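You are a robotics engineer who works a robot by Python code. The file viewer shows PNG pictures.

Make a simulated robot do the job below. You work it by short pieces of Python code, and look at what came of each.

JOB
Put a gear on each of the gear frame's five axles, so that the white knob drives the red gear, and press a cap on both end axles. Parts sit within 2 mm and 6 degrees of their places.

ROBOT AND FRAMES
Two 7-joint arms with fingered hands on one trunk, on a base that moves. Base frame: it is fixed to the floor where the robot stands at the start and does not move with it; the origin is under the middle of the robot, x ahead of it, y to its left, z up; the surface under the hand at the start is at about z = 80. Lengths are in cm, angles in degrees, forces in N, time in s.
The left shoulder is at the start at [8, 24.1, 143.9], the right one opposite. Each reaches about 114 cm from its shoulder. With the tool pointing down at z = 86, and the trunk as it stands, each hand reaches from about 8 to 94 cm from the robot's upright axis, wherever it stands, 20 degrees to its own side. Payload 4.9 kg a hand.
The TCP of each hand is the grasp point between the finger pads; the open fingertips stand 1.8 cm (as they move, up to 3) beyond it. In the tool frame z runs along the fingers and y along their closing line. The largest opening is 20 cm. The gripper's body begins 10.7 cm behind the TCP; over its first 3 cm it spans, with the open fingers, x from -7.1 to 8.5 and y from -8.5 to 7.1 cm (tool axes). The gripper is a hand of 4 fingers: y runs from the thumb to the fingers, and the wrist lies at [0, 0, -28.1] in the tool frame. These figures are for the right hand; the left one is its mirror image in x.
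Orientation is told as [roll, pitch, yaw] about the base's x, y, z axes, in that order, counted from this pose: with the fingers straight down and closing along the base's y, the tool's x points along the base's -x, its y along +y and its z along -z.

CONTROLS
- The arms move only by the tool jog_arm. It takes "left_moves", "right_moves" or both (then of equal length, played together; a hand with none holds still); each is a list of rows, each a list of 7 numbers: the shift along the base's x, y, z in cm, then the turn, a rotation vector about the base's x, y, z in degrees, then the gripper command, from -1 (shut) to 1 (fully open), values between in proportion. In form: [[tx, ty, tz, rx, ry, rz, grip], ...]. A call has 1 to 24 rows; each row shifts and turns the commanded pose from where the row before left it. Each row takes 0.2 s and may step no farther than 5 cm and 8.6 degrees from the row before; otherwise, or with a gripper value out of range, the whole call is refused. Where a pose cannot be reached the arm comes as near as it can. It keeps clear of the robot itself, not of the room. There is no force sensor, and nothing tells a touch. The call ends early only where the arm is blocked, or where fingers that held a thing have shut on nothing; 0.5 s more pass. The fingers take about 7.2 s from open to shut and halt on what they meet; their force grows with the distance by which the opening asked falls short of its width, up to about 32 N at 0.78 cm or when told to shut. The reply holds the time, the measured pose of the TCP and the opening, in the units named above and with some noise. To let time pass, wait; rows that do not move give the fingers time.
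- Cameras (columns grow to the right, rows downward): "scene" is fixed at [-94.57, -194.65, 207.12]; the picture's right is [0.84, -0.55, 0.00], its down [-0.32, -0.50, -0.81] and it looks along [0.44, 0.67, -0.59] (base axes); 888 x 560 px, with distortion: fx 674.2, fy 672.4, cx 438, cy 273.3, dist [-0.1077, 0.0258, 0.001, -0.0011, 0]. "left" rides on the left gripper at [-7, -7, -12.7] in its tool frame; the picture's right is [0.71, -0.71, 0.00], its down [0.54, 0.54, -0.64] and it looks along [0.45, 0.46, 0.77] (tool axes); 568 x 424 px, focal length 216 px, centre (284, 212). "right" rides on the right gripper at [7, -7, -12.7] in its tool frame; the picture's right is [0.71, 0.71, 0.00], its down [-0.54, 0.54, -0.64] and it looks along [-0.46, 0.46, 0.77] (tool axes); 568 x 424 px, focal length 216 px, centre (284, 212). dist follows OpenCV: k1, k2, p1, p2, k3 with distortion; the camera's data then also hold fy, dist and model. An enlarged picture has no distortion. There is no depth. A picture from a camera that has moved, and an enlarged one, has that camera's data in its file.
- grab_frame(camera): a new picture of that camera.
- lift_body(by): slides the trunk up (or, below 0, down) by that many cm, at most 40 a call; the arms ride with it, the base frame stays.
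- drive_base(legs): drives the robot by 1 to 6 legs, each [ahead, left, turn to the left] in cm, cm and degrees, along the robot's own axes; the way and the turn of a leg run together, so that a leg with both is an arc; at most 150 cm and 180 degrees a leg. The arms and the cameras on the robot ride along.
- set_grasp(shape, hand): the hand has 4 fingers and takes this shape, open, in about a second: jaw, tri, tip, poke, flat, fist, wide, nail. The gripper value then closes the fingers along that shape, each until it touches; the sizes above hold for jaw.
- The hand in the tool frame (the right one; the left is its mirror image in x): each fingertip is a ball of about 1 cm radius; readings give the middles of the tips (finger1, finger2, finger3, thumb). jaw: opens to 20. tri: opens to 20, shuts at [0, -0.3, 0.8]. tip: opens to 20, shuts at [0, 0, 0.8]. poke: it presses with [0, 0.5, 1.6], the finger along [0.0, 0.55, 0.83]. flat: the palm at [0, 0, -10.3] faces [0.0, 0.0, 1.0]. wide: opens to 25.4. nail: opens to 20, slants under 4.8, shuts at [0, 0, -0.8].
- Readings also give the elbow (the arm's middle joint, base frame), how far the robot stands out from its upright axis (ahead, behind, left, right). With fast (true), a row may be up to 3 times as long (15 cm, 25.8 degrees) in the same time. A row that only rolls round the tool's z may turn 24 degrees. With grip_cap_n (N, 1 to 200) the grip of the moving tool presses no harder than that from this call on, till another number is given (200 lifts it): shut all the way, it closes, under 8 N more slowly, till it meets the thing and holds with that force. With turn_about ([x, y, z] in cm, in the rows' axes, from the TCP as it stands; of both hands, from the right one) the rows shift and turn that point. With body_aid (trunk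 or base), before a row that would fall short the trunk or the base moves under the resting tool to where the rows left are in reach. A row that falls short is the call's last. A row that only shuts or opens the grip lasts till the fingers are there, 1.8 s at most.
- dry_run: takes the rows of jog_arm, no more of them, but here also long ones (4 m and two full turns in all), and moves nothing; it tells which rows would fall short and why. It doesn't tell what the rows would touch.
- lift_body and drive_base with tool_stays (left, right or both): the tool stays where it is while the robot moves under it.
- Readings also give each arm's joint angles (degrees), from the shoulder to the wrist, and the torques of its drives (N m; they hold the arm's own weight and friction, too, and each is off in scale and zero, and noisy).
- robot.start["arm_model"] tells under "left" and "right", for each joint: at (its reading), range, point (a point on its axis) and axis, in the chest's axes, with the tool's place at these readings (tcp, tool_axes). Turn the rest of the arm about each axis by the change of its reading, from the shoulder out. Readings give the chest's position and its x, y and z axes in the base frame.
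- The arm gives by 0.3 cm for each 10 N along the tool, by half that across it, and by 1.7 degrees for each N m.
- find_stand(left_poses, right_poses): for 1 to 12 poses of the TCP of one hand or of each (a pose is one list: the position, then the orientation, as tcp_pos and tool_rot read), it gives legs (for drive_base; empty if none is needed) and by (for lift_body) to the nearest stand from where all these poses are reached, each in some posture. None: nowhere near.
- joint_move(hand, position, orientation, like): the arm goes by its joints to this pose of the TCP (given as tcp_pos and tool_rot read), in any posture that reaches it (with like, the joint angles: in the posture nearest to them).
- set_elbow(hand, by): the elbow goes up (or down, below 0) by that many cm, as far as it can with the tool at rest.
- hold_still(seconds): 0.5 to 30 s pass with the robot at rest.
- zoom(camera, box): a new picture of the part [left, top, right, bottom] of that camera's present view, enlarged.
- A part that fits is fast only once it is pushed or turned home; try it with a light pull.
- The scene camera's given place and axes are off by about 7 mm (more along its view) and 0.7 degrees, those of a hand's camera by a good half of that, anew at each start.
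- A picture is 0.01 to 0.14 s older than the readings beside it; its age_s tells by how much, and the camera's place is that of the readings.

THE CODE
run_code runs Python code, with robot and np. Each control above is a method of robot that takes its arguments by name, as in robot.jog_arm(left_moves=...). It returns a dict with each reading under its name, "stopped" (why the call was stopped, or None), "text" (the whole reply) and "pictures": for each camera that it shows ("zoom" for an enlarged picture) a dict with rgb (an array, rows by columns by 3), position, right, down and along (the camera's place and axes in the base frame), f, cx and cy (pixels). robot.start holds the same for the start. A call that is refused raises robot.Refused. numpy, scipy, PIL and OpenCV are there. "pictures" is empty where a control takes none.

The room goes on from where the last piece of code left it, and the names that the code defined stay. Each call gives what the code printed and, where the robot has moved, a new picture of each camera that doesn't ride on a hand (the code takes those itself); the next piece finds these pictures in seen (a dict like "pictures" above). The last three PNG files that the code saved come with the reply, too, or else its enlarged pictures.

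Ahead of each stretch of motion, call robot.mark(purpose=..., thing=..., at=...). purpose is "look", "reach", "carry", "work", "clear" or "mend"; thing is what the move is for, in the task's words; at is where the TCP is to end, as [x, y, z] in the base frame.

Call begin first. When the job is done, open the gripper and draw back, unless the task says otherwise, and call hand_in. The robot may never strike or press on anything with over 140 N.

Request:
begin()

```text
The code runs in /workdir/runs/start0.
clock: 0.0
left_tcp_pos: [46.73, 35.75, 115.57]
left_tool_rot: [0.0, 0.1, 0.1]
left_grip_width: 19.97
left_shape: jaw
left_fingertips: [[-10.99, 0.01, 0.75], [0.05, 10.94, 0.86], [11.01, -0.03, 0.83], [0.03, -11.05, 0.75]]
left_joint angles: [-102.3, -66.5, 102.6, 136.3, 81.5, -115.2, 144.1]
left_joint torques: [-0.19, -24.4, 7.94, 1.69, -0.06, 0.13, 0.33]
left_elbow: [20.9, 63.59, 126.71]
right_tcp_pos: [58.83, 1.47, 115.88]
right_tool_rot: [-0.1, 0.1, 0.0]
right_grip_width: 20.01
right_shape: jaw
right_fingertips: [[10.93, 0.01, 0.8], [-0.03, 10.85, 0.76], [-10.91, 0.1, 0.86], [0.0, -11.02, 0.76]]
right_joint angles: [21.1, 66.9, -70.0, 109.9, 72.9, -115.4, -9.2]
right_joint torques: [0.17, 28.47, 12.87, 4.75, -0.29, -0.22, -0.1]
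right_elbow: [48.16, -35.51, 127.55]
trunk travel left (down, up): [-45.7, 38.3]
robot x, y, heading: [0.06, 0.23, -0.2]
stands out: [70.8, 30.0, 73.0, 43.2]
chest position: [0.7, 0.35, 143.82]
chest axes: [[1.0, 0.0, -0.0041], [0.0, 1.0, -0.0016], [0.0041, 0.0016, 1.0]]
at 0 s; pictures: scene
```

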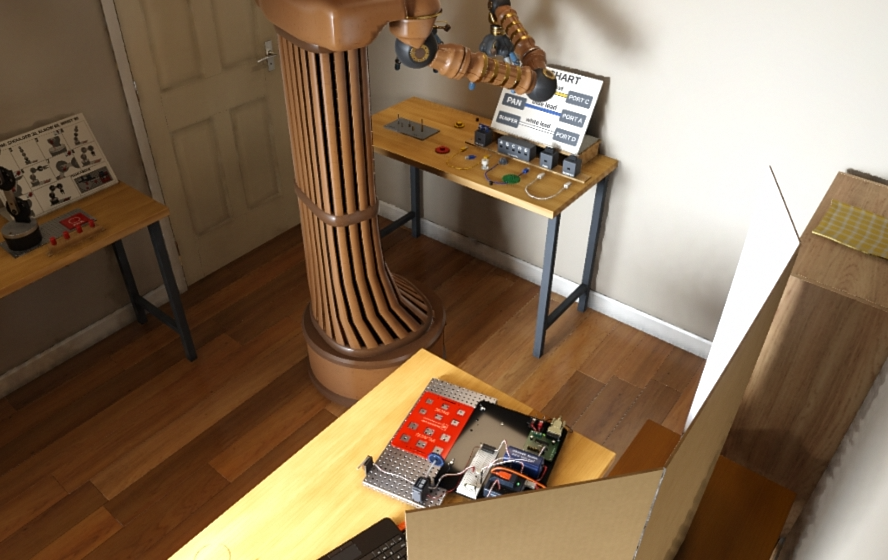

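```python
from PIL import Image
import json
print(robot.start.keys())
print({k:v for k,v in robot.start.items() if k not in('pictures','text')})
def save(p,name,scale=1):
    im=Image.fromarray(np.asarray(p['rgb']).astype(np.uint8))
    if scale!=1: im=im.resize((int(im.width*scale),int(im.height*scale)),Image.LANCZOS)
    im.save(name)
z=robot.zoom(camera='scene',box=[370,70,630,234])
print(z['text'])
save(z['pictures']['zoom'],'z.png')
L=robot.grab_frame(camera='left');R=robot.grab_frame(camera='right')
save(L['pictures']['left'],'l.png',2);save(R['pictures']['right'],'r.png',2)
print({k:v for k,v in L['pictures']['left'].items() if k!='rgb'})
print({k:v for k,v in z['pictures']['zoom'].items() if k!='rgb'})
```

```text
dict_keys(['stopped', 'text', 'clock', 'left_tcp_pos', 'left_tool_rot', 'left_grip_width', 'left_shape', 'left_fingertips', 'left_joint angles', 'left_joint torques', 'left_elbow', 'right_tcp_pos', 'right_tool_rot', 'right_grip_width', 'right_shape', 'right_fingertips', 'right_joint angles', 'right_joint torques', 'right_elbow', 'trunk travel left (down, up)', 'robot x, y, heading', 'stands out', 'chest position', 'chest axes', 'pictures', 'arm_model'])
{'stopped': None, 'clock': 0.0, 'left_tcp_pos': [46.73, 35.75, 115.57], 'left_tool_rot': [0.0, 0.1, 0.1], 'left_grip_width': 19.97, 'left_shape': 'jaw', 'left_fingertips': [[-10.99, 0.01, 0.75], [0.05, 10.94, 0.86], [11.01, -0.03, 0.83], [0.03, -11.05, 0.75]], 'left_joint angles': [-102.3, -66.5, 102.6, 136.3, 81.5, -115.2, 144.1], 'left_joint torques': [-0.19, -24.4, 7.94, 1.69, -0.06, 0.13, 0.33], 'left_elbow': [20.9, 63.59, 126.71], 'right_tcp_pos': [58.83, 1.47, 115.88], 'right_tool_rot': [-0.1, 0.1, 0.0], 'right_grip_width': 20.01, 'right_shape': 'jaw', 'right_fingertips': [[10.93, 0.01, 0.8], [-0.03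, 10.85, 0.76], [-10.91, 0.1, 0.86], [0.0, -11.02, 0.76]], 'right_joint angles': [21.1, 66.9, -70.0, 109.9, 72.9, -115.4, -9.2], 'right_joint torques': [0.17, 28.47, 12.87, 4.75, -0.29, -0.22, -0.1], 'right_elbow': [48.16, -35.51, 127.55], 'trunk travel left (down, up)': [-45.7, 38.3], 'robot x, y, heading': [0.06, 0.23, -0.2], 'stands out': [70.8, 30.0, 73.0, 43.2], 'chest position': [0.7, 0.35, 143.82], 'chest axes': [[1.0, 0.0, -0.0041], [0.0, 1.0, -0.0016], [0.0041, 0.0016, 1.0]], 'arm_model': {'left': {'at': [-102.33, -66.46, 102.64, 136.3, 81.49, -115.24, 144.05], 'range': [[-107.0, 107.0], [-66.0, 124.0], [-147.0, 147.0], [2.0, 147.0], [-164.0, 164.0], [-115.0, 115.0], [-172.0, 172.0]], 'point': [[7.37, 23.85, 11.11], [7.41, 23.86, 0.08], [10.06, 35.89, -5.25], [20.26, 63.43, -16.83], [30.71, 55.94, -11.7], [45.54, 35.36, 0.32], [45.59, 35.38, -6.68]], 'axis': [[-0.0041, -0.0016, 1.0], [-0.9769, 0.2136, -0.0036], [-0.1974, -0.8962, 0.3972], [0.1342, -0.4261, -0.8947], [-0.5282, 0.7332, -0.4284], [-0.8094, -0.5872, -0.007], [-0.007, -0.0023, 1.0]], 'slides': [False, False, False, False, False, False, False], 'tcp': [45.74, 35.43, -27.75], 'tool_axes': [[-1.0, -0.0002, -0.007], [-0.0002, 1.0, 0.0023], [0.007, 0.0023, -1.0]]}, 'right': {'at': [21.07, 66.86, -70.0, 109.91, 72.92, -115.39, -9.22], 'range': [[-107.0, 107.0], [-66.0, 124.0], [-147.0, 147.0], [2.0, 147.0], [-164.0, 164.0], [-115.0, 115.0], [-172.0, 172.0]], 'point': [[7.37, -24.34, 11.04], [7.41, -24.32, 0.01], [18.95, -28.75, -5.22], [47.77, -35.65, -16.12], [53.64, -24.0, -11.48], [57.61, 1.0, 0.63], [57.66, 1.02, -6.37]], 'axis': [[0.0041, 0.0016, -1.0], [-0.3596, -0.9331, -0.0029], [0.8597, -0.33, -0.39], [0.218, -0.4534, 0.8643], [0.1416, 0.8909, 0.4316], [0.9871, -0.1602, 0.0068], [0.0072, 0.002, -1.0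]], 'slides': [False, False, False, False, False, False, False], 'tcp': [57.82, 1.06, -27.44], 'tool_axes': [[-1.0, -0.0001, -0.0072], [-0.0001, 1.0, 0.002], [0.0072, 0.002, -1.0]]}}}
3.33 times; it has an f, cx and cy of its own
{'position': array([ 53.51,  28.87, 128.18]), 'right': array([-0.7064, -0.7078,  0.0008]), 'down': array([-0.5427,  0.5422,  0.6415]), 'along': array([-0.4546,  0.4527, -0.7671]), 'f': 216.3, 'cx': 284.0, 'cy': 212.0, 'age_s': 0.104}
{'position': array([ -94.57, -194.65,  207.12]), 'right': array([ 0.838 , -0.5457,  0.    ]), 'down': array([-0.3236, -0.497 , -0.8051]), 'along': array([ 0.4394,  0.6747, -0.5931]), 'f': 2247.6, 'cx': 231.6, 'cy': 693.6, 'age_s': 0.115}
at 0 s; pictures: z.png, l.png, r.png
```

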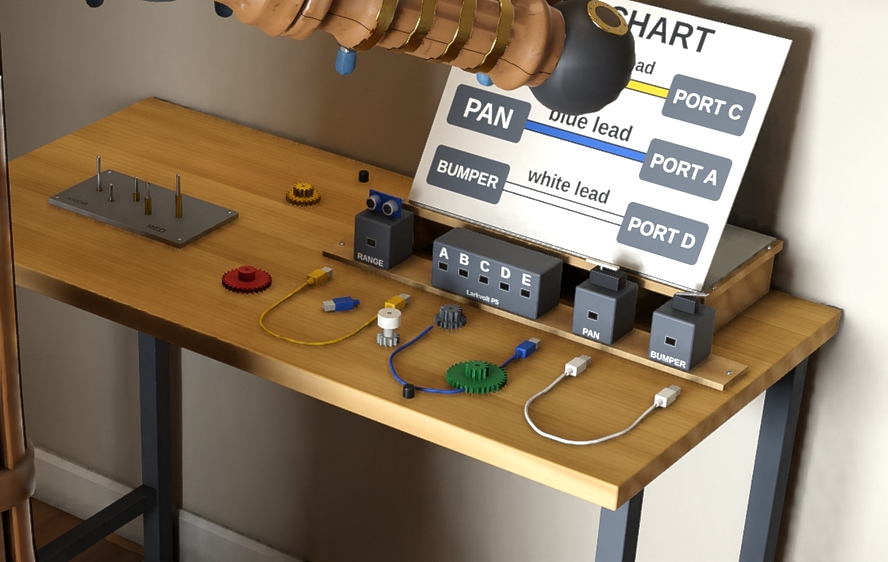

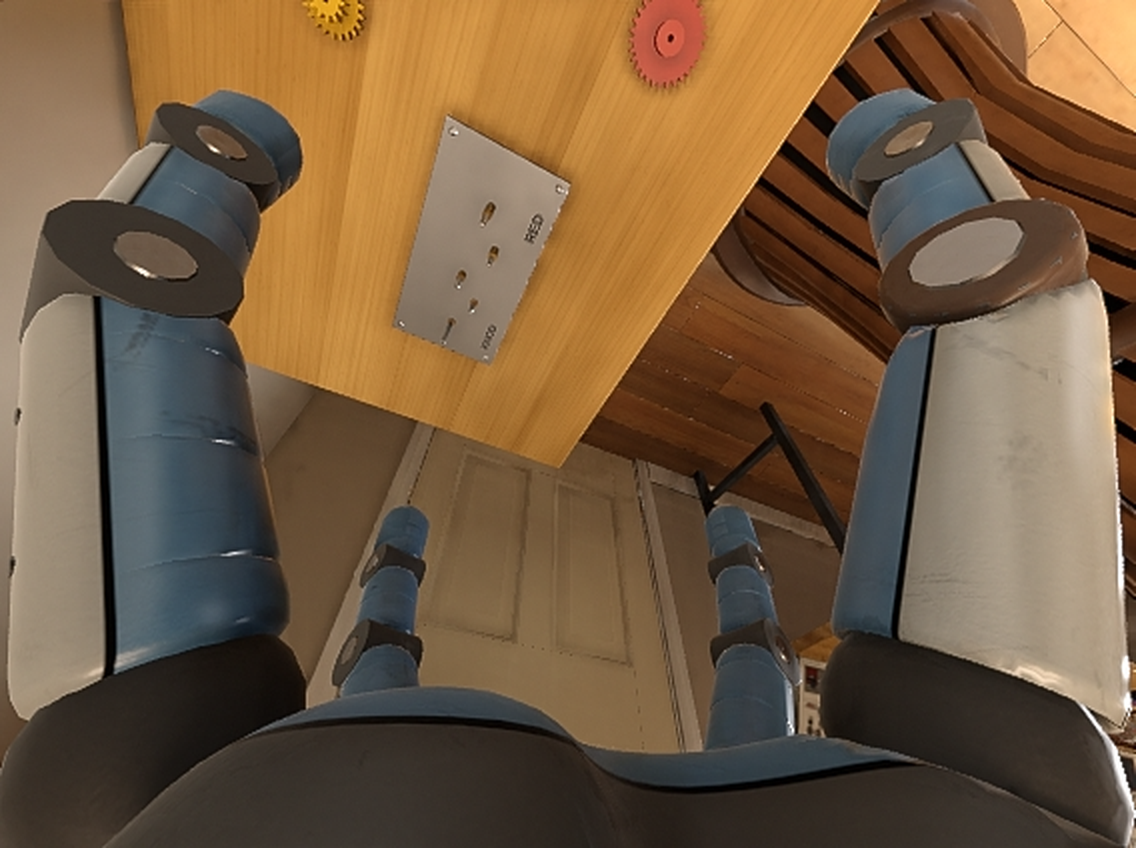

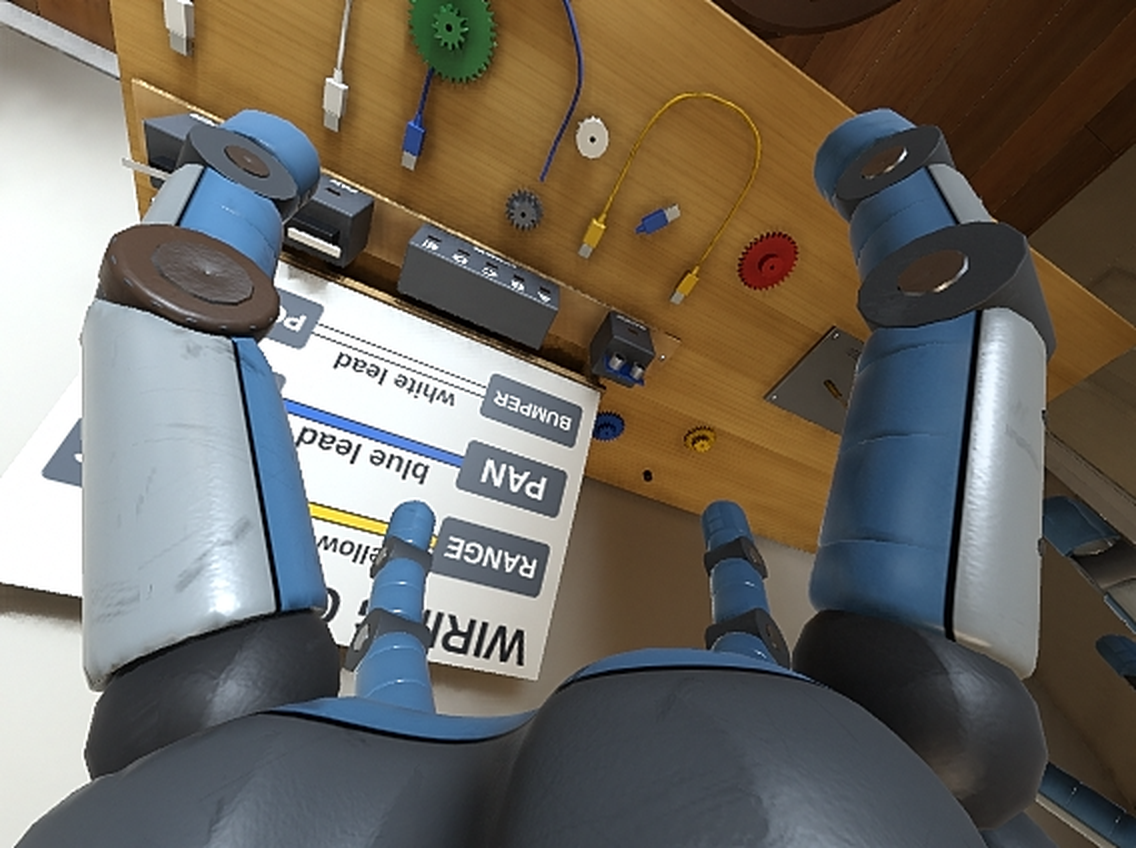

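```python
def zoom(cam,box,name=None):
    z=robot.zoom(camera=cam,box=[float(b) for b in box])['pictures']['zoom']
    if name: save(z,name)
    return z
Zs1=zoom('scene',[380,105,450,149],'a.png')
Zl1=zoom('left',[190,50,300,190],'b.png')
Zs2=zoom('scene',[425,135,535,204],'c.png')
print(Zs1['rgb'].shape,Zl1['rgb'].shape,Zs1['f'],Zl1['f'])
```

```text
(562, 888, 3) (424, 568, 3) 8430.8 655.2
at 0 s; pictures: a.png, b.png, c.png
```

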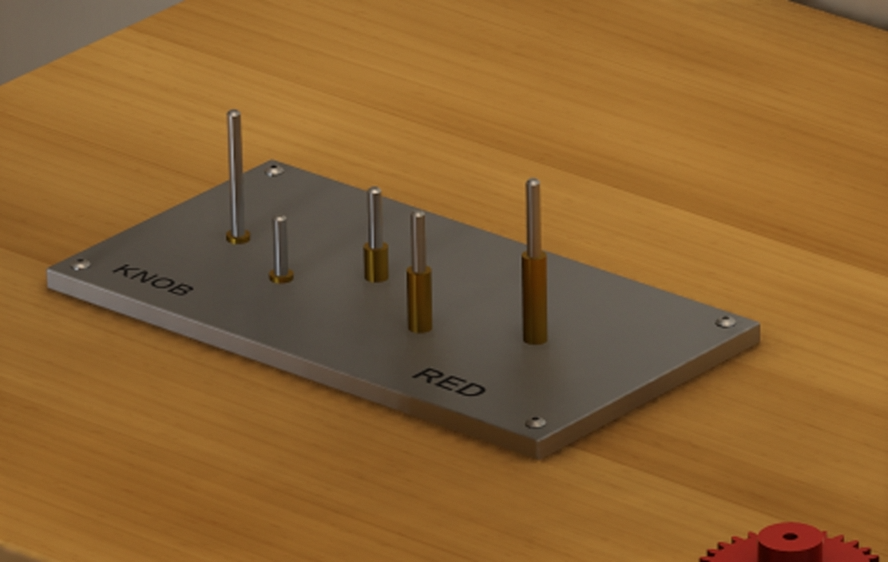

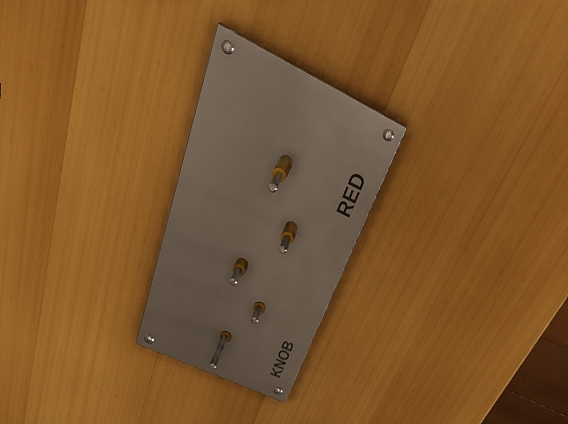

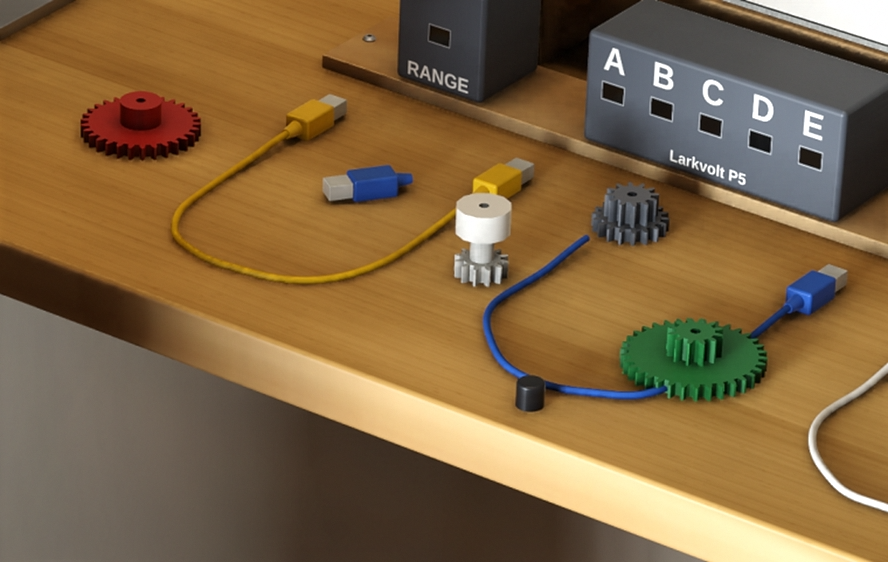

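```python
Zr1=zoom('right',[185,-5,275,62] if False else [185,0,275,67],'a.png')
Zr2=zoom('right',[235,50,325,120],'b.png')
Zr3=zoom('right',[285,190,375,257],'c.png')
for n in 'abc':
    im=Image.open(n+'.png'); im.resize((im.width*2,im.height*2),Image.LANCZOS).save(n+'.png')
```

```text
at 0 s; pictures: a.png, b.png, c.png
```

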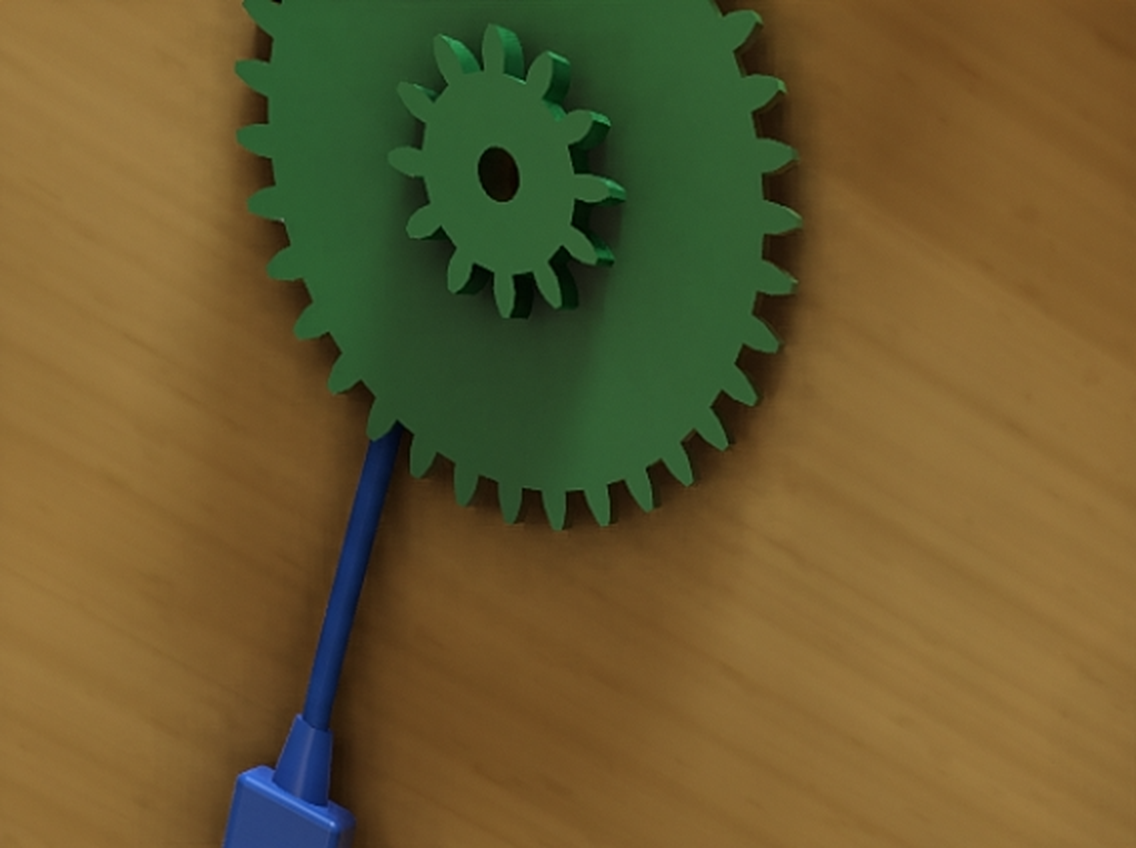

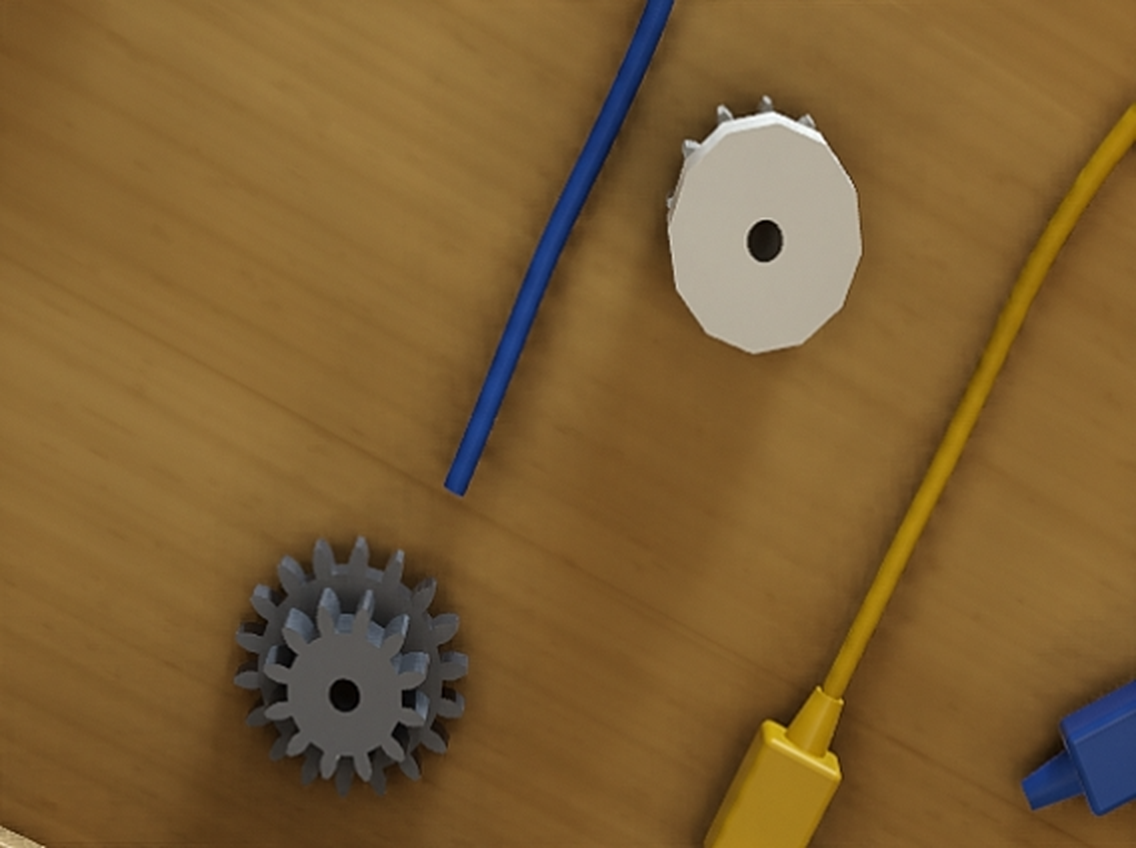

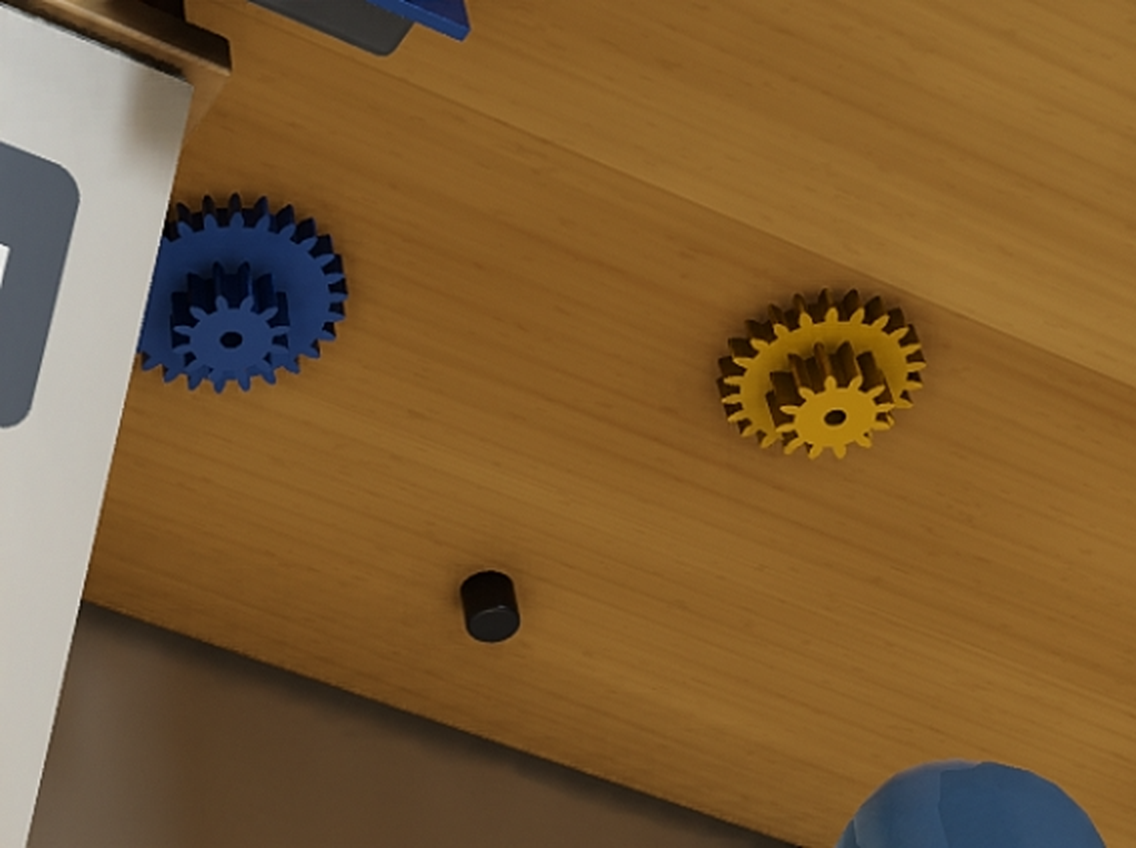

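```python
np.set_printoptions(precision=2,suppress=True,linewidth=160)
def ray(p,u,v):
    d=np.array(p['along'])+np.array(p['right'])*(u-p['cx'])/p['f']+np.array(p['down'])*(v-p['cy'])/p.get('fy',p['f'])
    return np.array(p['position'],float),d/np.linalg.norm(d)
def onz(p,u,v,z):
    o,d=ray(p,u,v); return o+d*(z-o[2])/d[2]
def proj(p,X):
    d=np.array(X,float)-p['position']; zz=d@p['along']
    return np.stack([p['cx']+p['f']*(d@p['right'])/zz,p['cy']+p['f']*(d@p['down'])/zz],-1)
def tri(obs):
    A=np.zeros((3,3));b=np.zeros(3);rs=[]
    for p,u,v in obs:
        o,d=ray(p,u,v);M=np.eye(3)-np.outer(d,d);A+=M;b+=M@o;rs.append((o,M))
    X=np.linalg.solve(A,b)
    return X,[round(float(np.linalg.norm(M@(X-o))),2) for o,M in rs]
lt=[(214,364),(256,319),(233,281),(284,249),(273,187)]
st=[(234,112),(281,217),(374,189),(418,212),(533,180)]
lb=[(226,336),(259,308),(241,265),(290,229),(284,163)]
sb=[(238,241),(282,279),(377,277),(420,328),(535,340)]
for a,b in zip(lt,st): print('tip',tri([(Zl1,*a),(Zs1,*b)]))
for a,b in zip(lb,sb): print('base',tri([(Zl1,*a),(Zs1,*b)]))
for a,b in zip([(228,47),(388,135),(279,391),(150,340)],[(726,321),(536,422),(80,264),(274,170)]): print('screw',tri([(Zl1,*a),(Zs1,*b)]))
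B=np.array([onz(Zl1,*a,80.6) for a in lb]);print(B,np.linalg.norm(np.diff(B,axis=0),axis=1))
print('green',tri([(Zr1,249,87),(Zs2,694,331)]))
print('white',tri([(Zr2,382.5,120),(Zs2,484,205)]))
print('grey',tri([(Zr2,172,347.5),(Zs2,632,194)]))
print('blue',onz(Zr3,115.5,169.5,82),'yellow',onz(Zr3,417.5,208.5,82),'cap',onz(Zr3,246,312,81.5))
print('cap2',onz(Zs2,530,381,81.5),'red',onz(Zs2,141,100,82))
Zl2=zoom('left',[290,0,380,67],'a.png')
Zl3=zoom('left',[125,0,215,67],'b.png')
Zr4=zoom('right',[340,100,430,167],'c.png')
for n in 'abc':
    im=Image.open(n+'.png'); im.resize((im.width*2,im.height*2),Image.LANCZOS).save(n+'.png')
```

```text
tip (array([46.58, 54.9 , 86.06]), [0.02, 0.02])
tip (array([46.17, 51.17, 83.55]), [0.07, 0.07])
tip (array([49.12, 49.58, 84.48]), [0.06, 0.06])
tip (array([48.17, 44.98, 85.52]), [0.08, 0.08])
tip (array([51.1 , 41.98, 87.1 ]), [0.07, 0.07])
base (array([46.59, 55.17, 81.08]), [0.12, 0.12])
base (array([46.21, 51.45, 81.1 ]), [0.15, 0.15])
base (array([49.14, 49.72, 81.09]), [0.15, 0.15])
base (array([48.22, 45.23, 81.05]), [0.14, 0.14])
base (array([51.17, 42.21, 80.99]), [0.11, 0.11])
screw (array([57.52, 39.53, 81.14]), [0.09, 0.09])
screw (array([47.46, 36.14, 81.14]), [0.08, 0.08])
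screw (array([40.6 , 56.08, 81.29]), [0.09, 0.09])
screw (array([50.64, 59.5 , 81.31]), [0.15, 0.15])
[[46.43 55.54 80.6 ]
 [46.01 51.81 80.6 ]
 [48.98 50.06 80.6 ]
 [48.07 45.48 80.6 ]
 [51.06 42.39 80.6 ]] [3.75 3.45 4.67 4.31]
green (array([ 57.25, -13.71,  82.06]), [0.22, 0.22])
white (array([54.21, -0.43, 84.11]), [0.25, 0.25])
grey (array([63.54, -0.49, 82.13]), [0.28, 0.28])
blue [76.82 27.31 82.  ] yellow [68.51 39.06 82.  ] cap [78.81 39.44 81.5 ]
cap2 [ 48.4  -12.66  81.5 ] red [49.01 22.3  82.  ]
at 0 s; pictures: a.png, b.png, c.png
```

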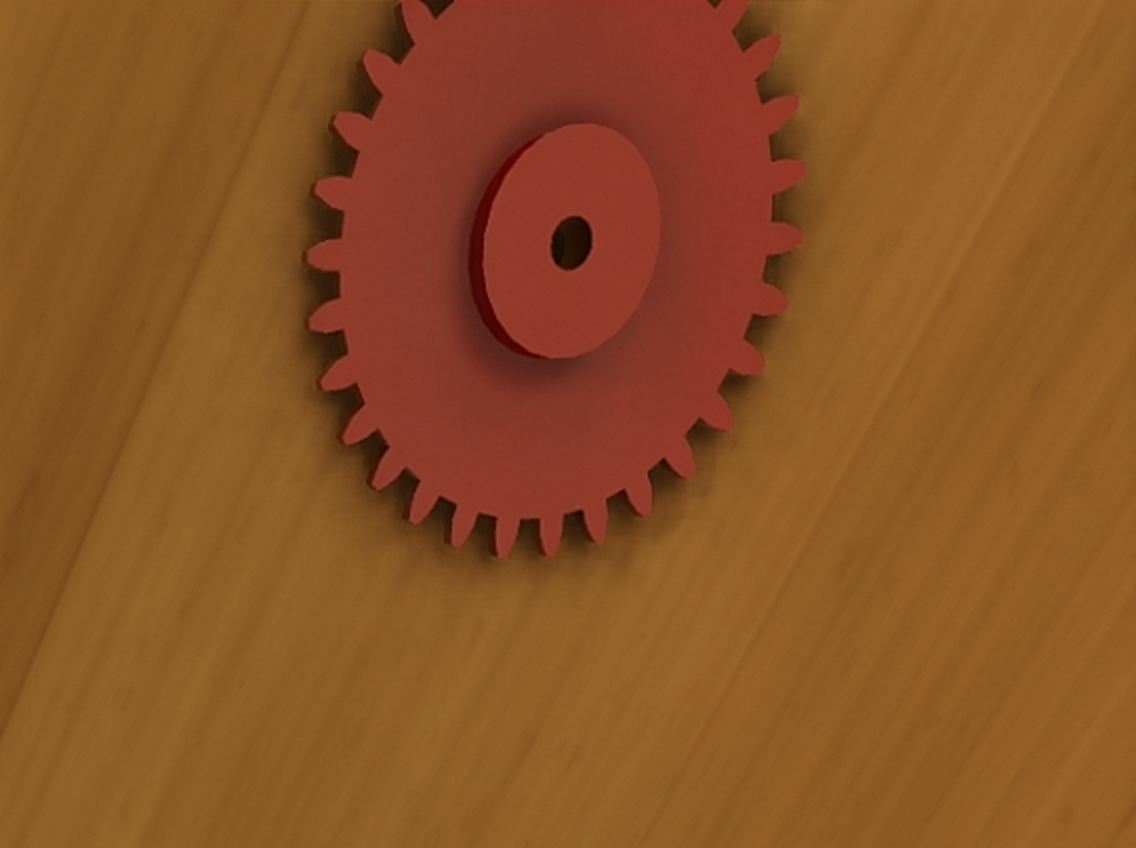

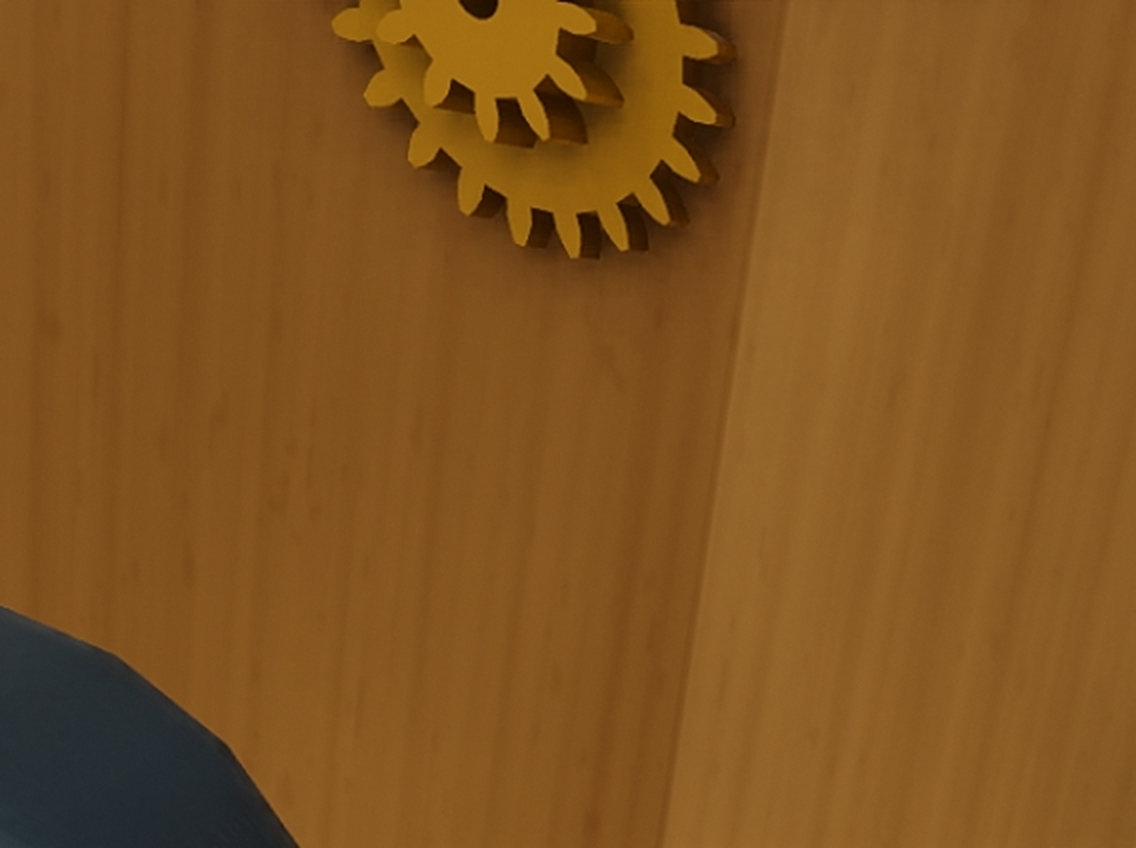

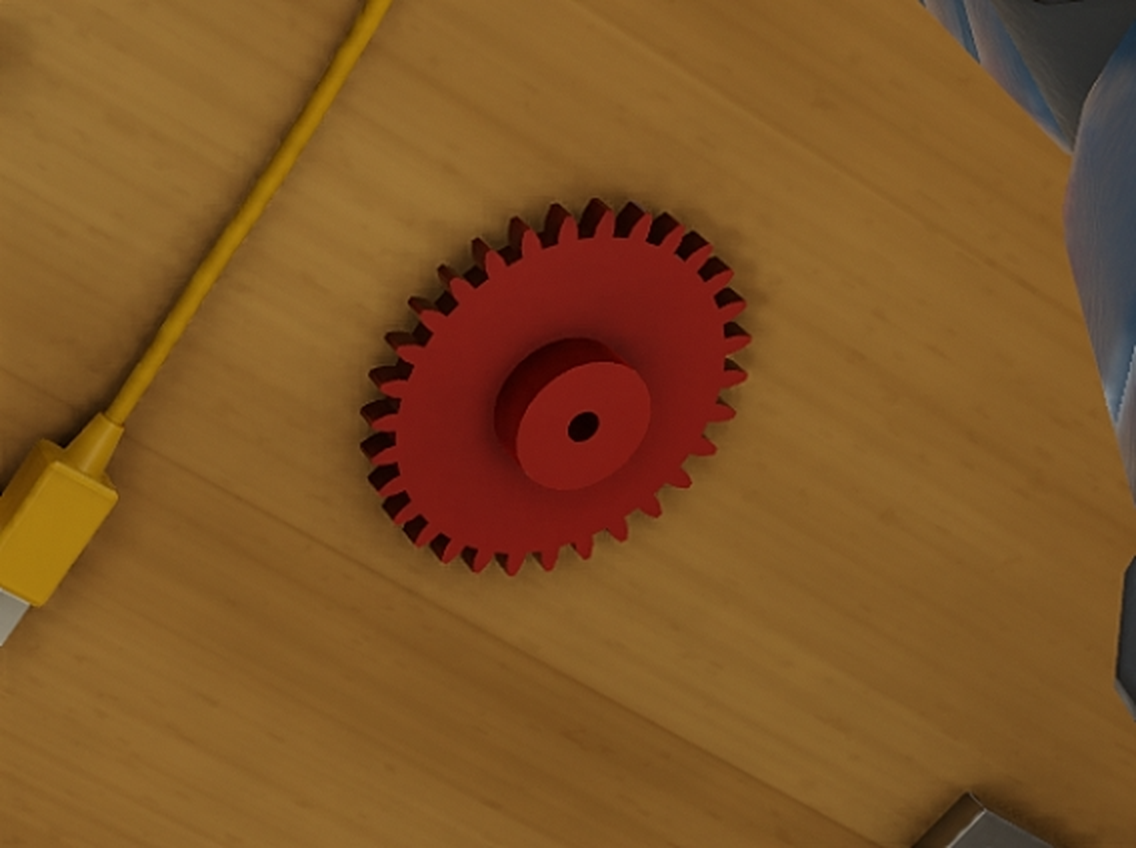

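```python
import cv2
def rect(p,c,z,half=4.5,n=450):
    # top view: image right = -y, image up = +x
    s=np.linspace(-half,half,n)
    Y,X=np.meshgrid(c[1]-s,c[0]-s)
    P=np.stack([X,Y,np.full_like(X,z)],-1)
    uv=proj(p,P).astype(np.float32)
    return cv2.remap(np.asarray(p['rgb']).astype(np.uint8),uv[...,0]-0.5,uv[...,1]-0.5,cv2.INTER_CUBIC)
def gam(im,g=0.6): return (255*(im/255.)**g).astype(np.uint8)
items=[(Zr1,(249,87),82),(Zr2,(172,347.5),82),(Zr2,(382.5,120),84.2),(Zr3,(115.5,169.5),82),(Zr3,(417.5,208.5),82),(Zr4,(292,213),82)]
ims=[]
for p,uv,z in items:
    c=onz(p,*uv,z);print(c)
    im=gam(rect(p,c,80.7 if z<83 else z))
    for r in (1,2,3,4): cv2.circle(im,(225,225),int(r*50),(255,255,255),1)
    ims.append(im)
Image.fromarray(np.vstack([np.hstack(ims[:3]),np.hstack(ims[3:])])).save('a.png')
print(tri([(Zr4,292,213),(Zl2,286,121)]),tri([(Zr4,292,213),(Zl2,286,121),(Zs2,141,100)]))
print(tri([(Zr3,417.5,208.5),(Zl3,239,-1)]))
Zl4=zoom('left',[200,95,280,178],'b.png')
im=Image.open('b.png'); im.resize((im.width*2,im.height*2),Image.LANCZOS).save('b.png')
Zs3=zoom('scene',[440,105,510,149],'c.png')
```

```text
[ 57.07 -13.59  82.  ]
[63.33 -0.32 82.  ]
[54.01 -0.29 84.2 ]
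[76.82 27.31 82.  ]
[68.51 39.06 82.  ]
[48.3  22.18 82.  ]
(array([48.53, 22.05, 82.18]), [0.22, 0.22]) (array([48.61, 21.99, 82.25]), [0.29, 0.17, 0.16])
(array([68.93, 39.41, 81.72]), [0.3, 0.3])
at 0 s; pictures: a.png, b.png, c.png
```

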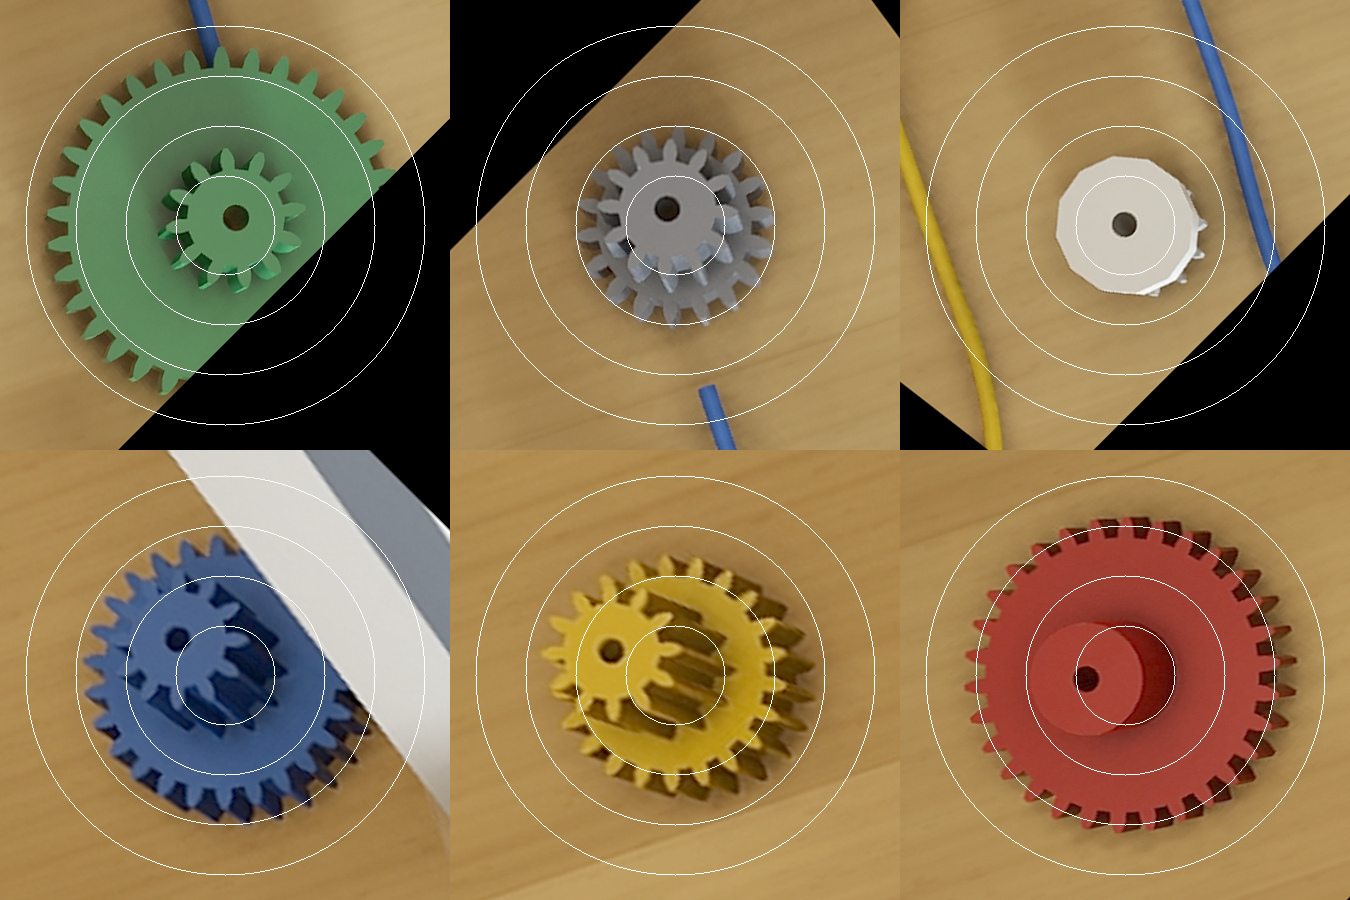

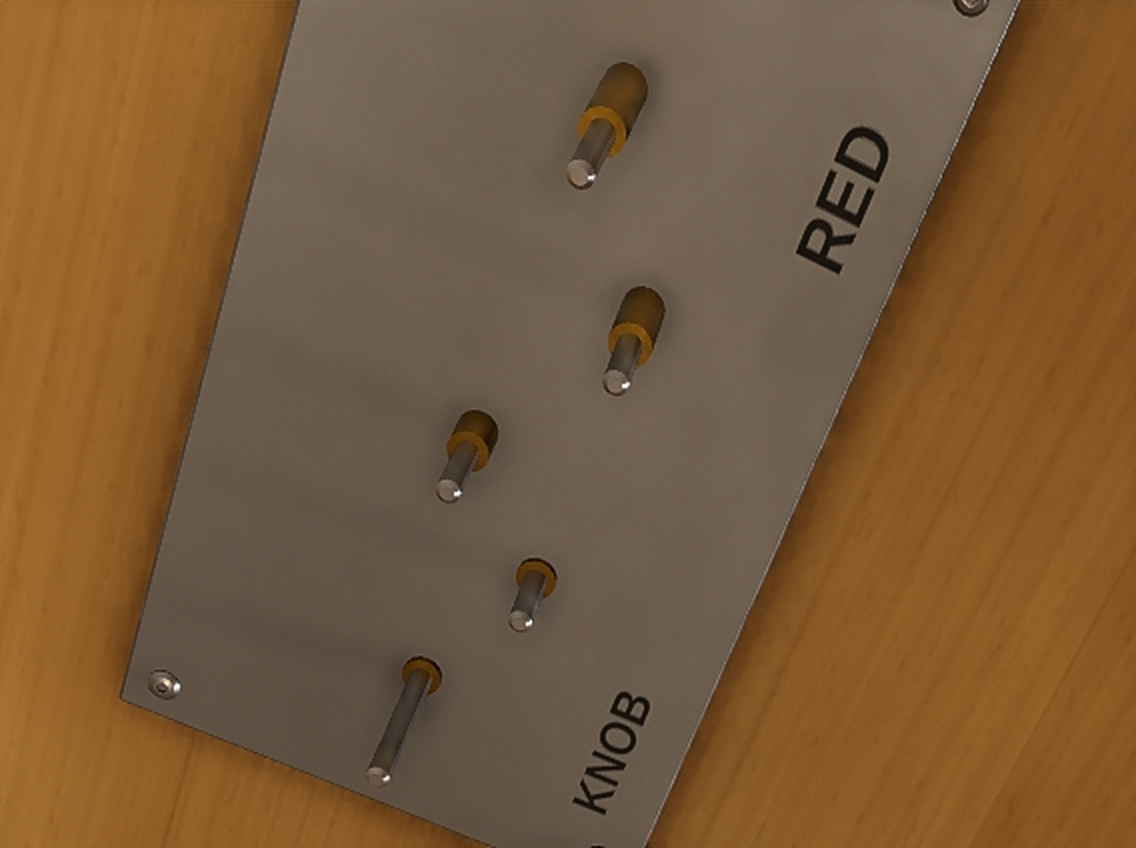

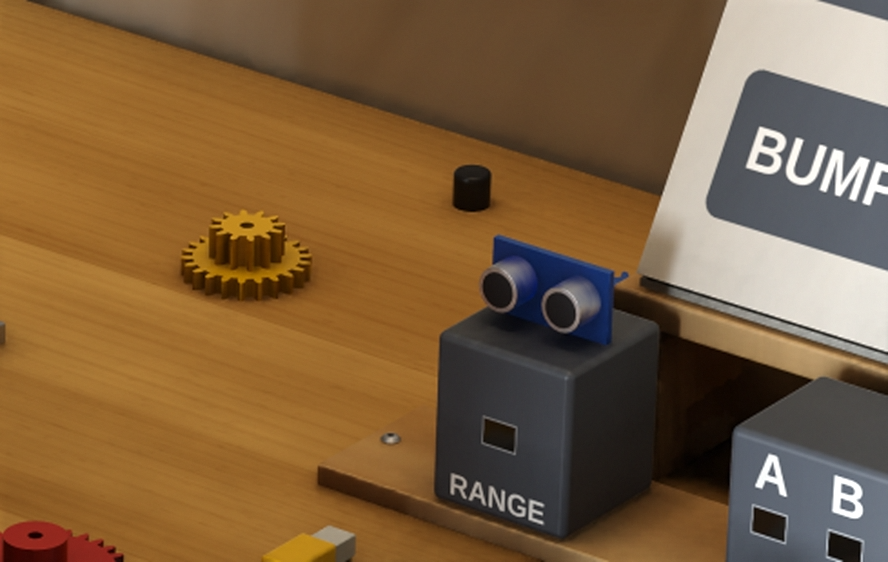

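```python
Zs0=z if isinstance(z,dict) and 'rgb' in z else None
Zs0=zoom('scene',[440,40,640,166],'a.png')
Zr5=zoom('right',[220,150,400,350],'b.png')
im=Image.open('b.png'); im.resize((im.width*2,im.height*2),Image.LANCZOS).save('b.png')
print('chart low corner',tri([(Zs3,640,277),(Zr3,96,42)]))
print('yellow',tri([(Zs3,247,225),(Zr3,417.5,208.5),(Zl3,239,-1)]))
print('cap',tri([(Zs3,472,173),(Zr3,246,312)]))
Zs4=zoom('scene',[475,155,535,193],'c.png')
```

```text
chart low corner (array([70.31, 17.83, 87.85]), [0.35, 0.35])
yellow (array([68.93, 39.15, 82.12]), [0.29, 0.44, 0.24])
cap (array([78.52, 38.5 , 82.27]), [0.25, 0.25])
at 0 s; pictures: a.png, b.png, c.png
```

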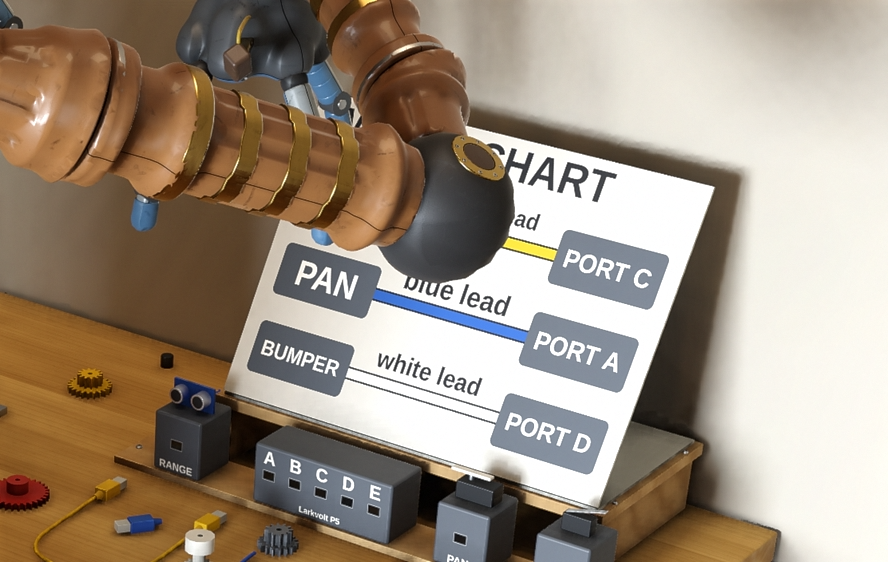

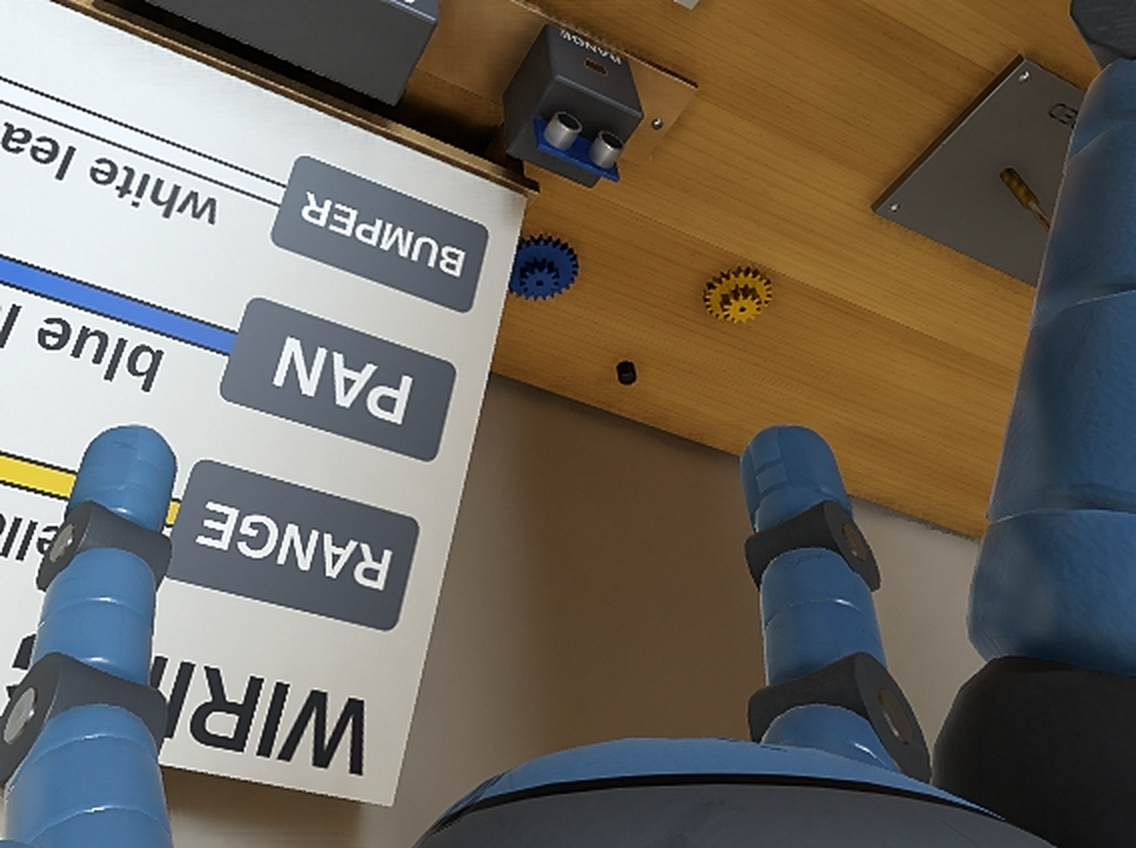

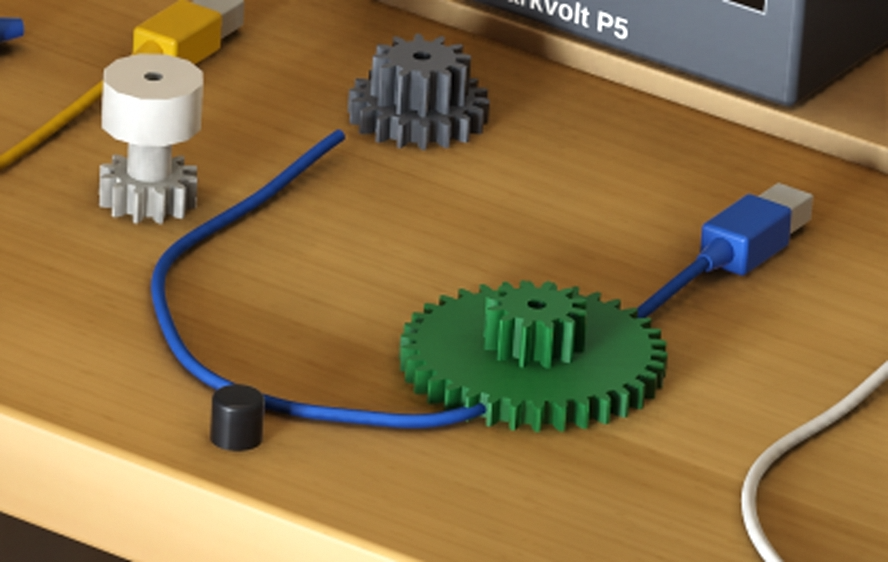

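```python
Zh=zoom('scene',[380,0,560,113],'a.png')
Zh2=zoom('scene',[450,10,550,73],'b.png')
U=np.array([10.05,3.40,0]);U/=np.linalg.norm(U);V=np.array([-U[1],U[0],0])
c0=np.array([70.31,17.83,87.85])
def onplane(p,u,v,P0,n):
    o,d=ray(p,u,v);return o+d*((P0-o)@n)/(d@n)
t=onplane(Zr5,196,403,c0,V);print(t,t@U,t@V,c0@U,c0@V)
b=onz(Zr3,115.5,169.5,82.1);print(b,b@U,b@V)
# table back edge
for uv in [(248,188),(488,269)]:
    q=onz(Zr5,*uv,80);print('edge',q,q@U,q@V)
for uv in [(263,98),(0,0)]:
    q=onz(Zr5,*uv,87.85);print('chart bottom',q,q@U,q@V)
print(proj(Zh,[46.73,35.75,126]),proj(Zh,[58.83,1.47,126.5]))
```

```text
[ 83.55  22.31 113.77] 86.28890781460672 -5.642323530700555 72.31576028207753 -5.642323530700551
[76.77 27.24 82.1 ] 81.4513232377456 1.2048742171632503
edge [86.63 33.46 80.  ] 92.77987298131961 3.9343685025815573
edge [70.3  80.65 80.  ] 92.44107093433772 53.86344756820325
chart bottom [70.   17.95 87.85] 72.0605032723501 -5.428098993379181
chart bottom [79.77 -7.77 87.85] 73.07315313898977 -32.9288668733684
[199.34 187.56] [565.31 268.23]
at 0 s; pictures: a.png, b.png
```

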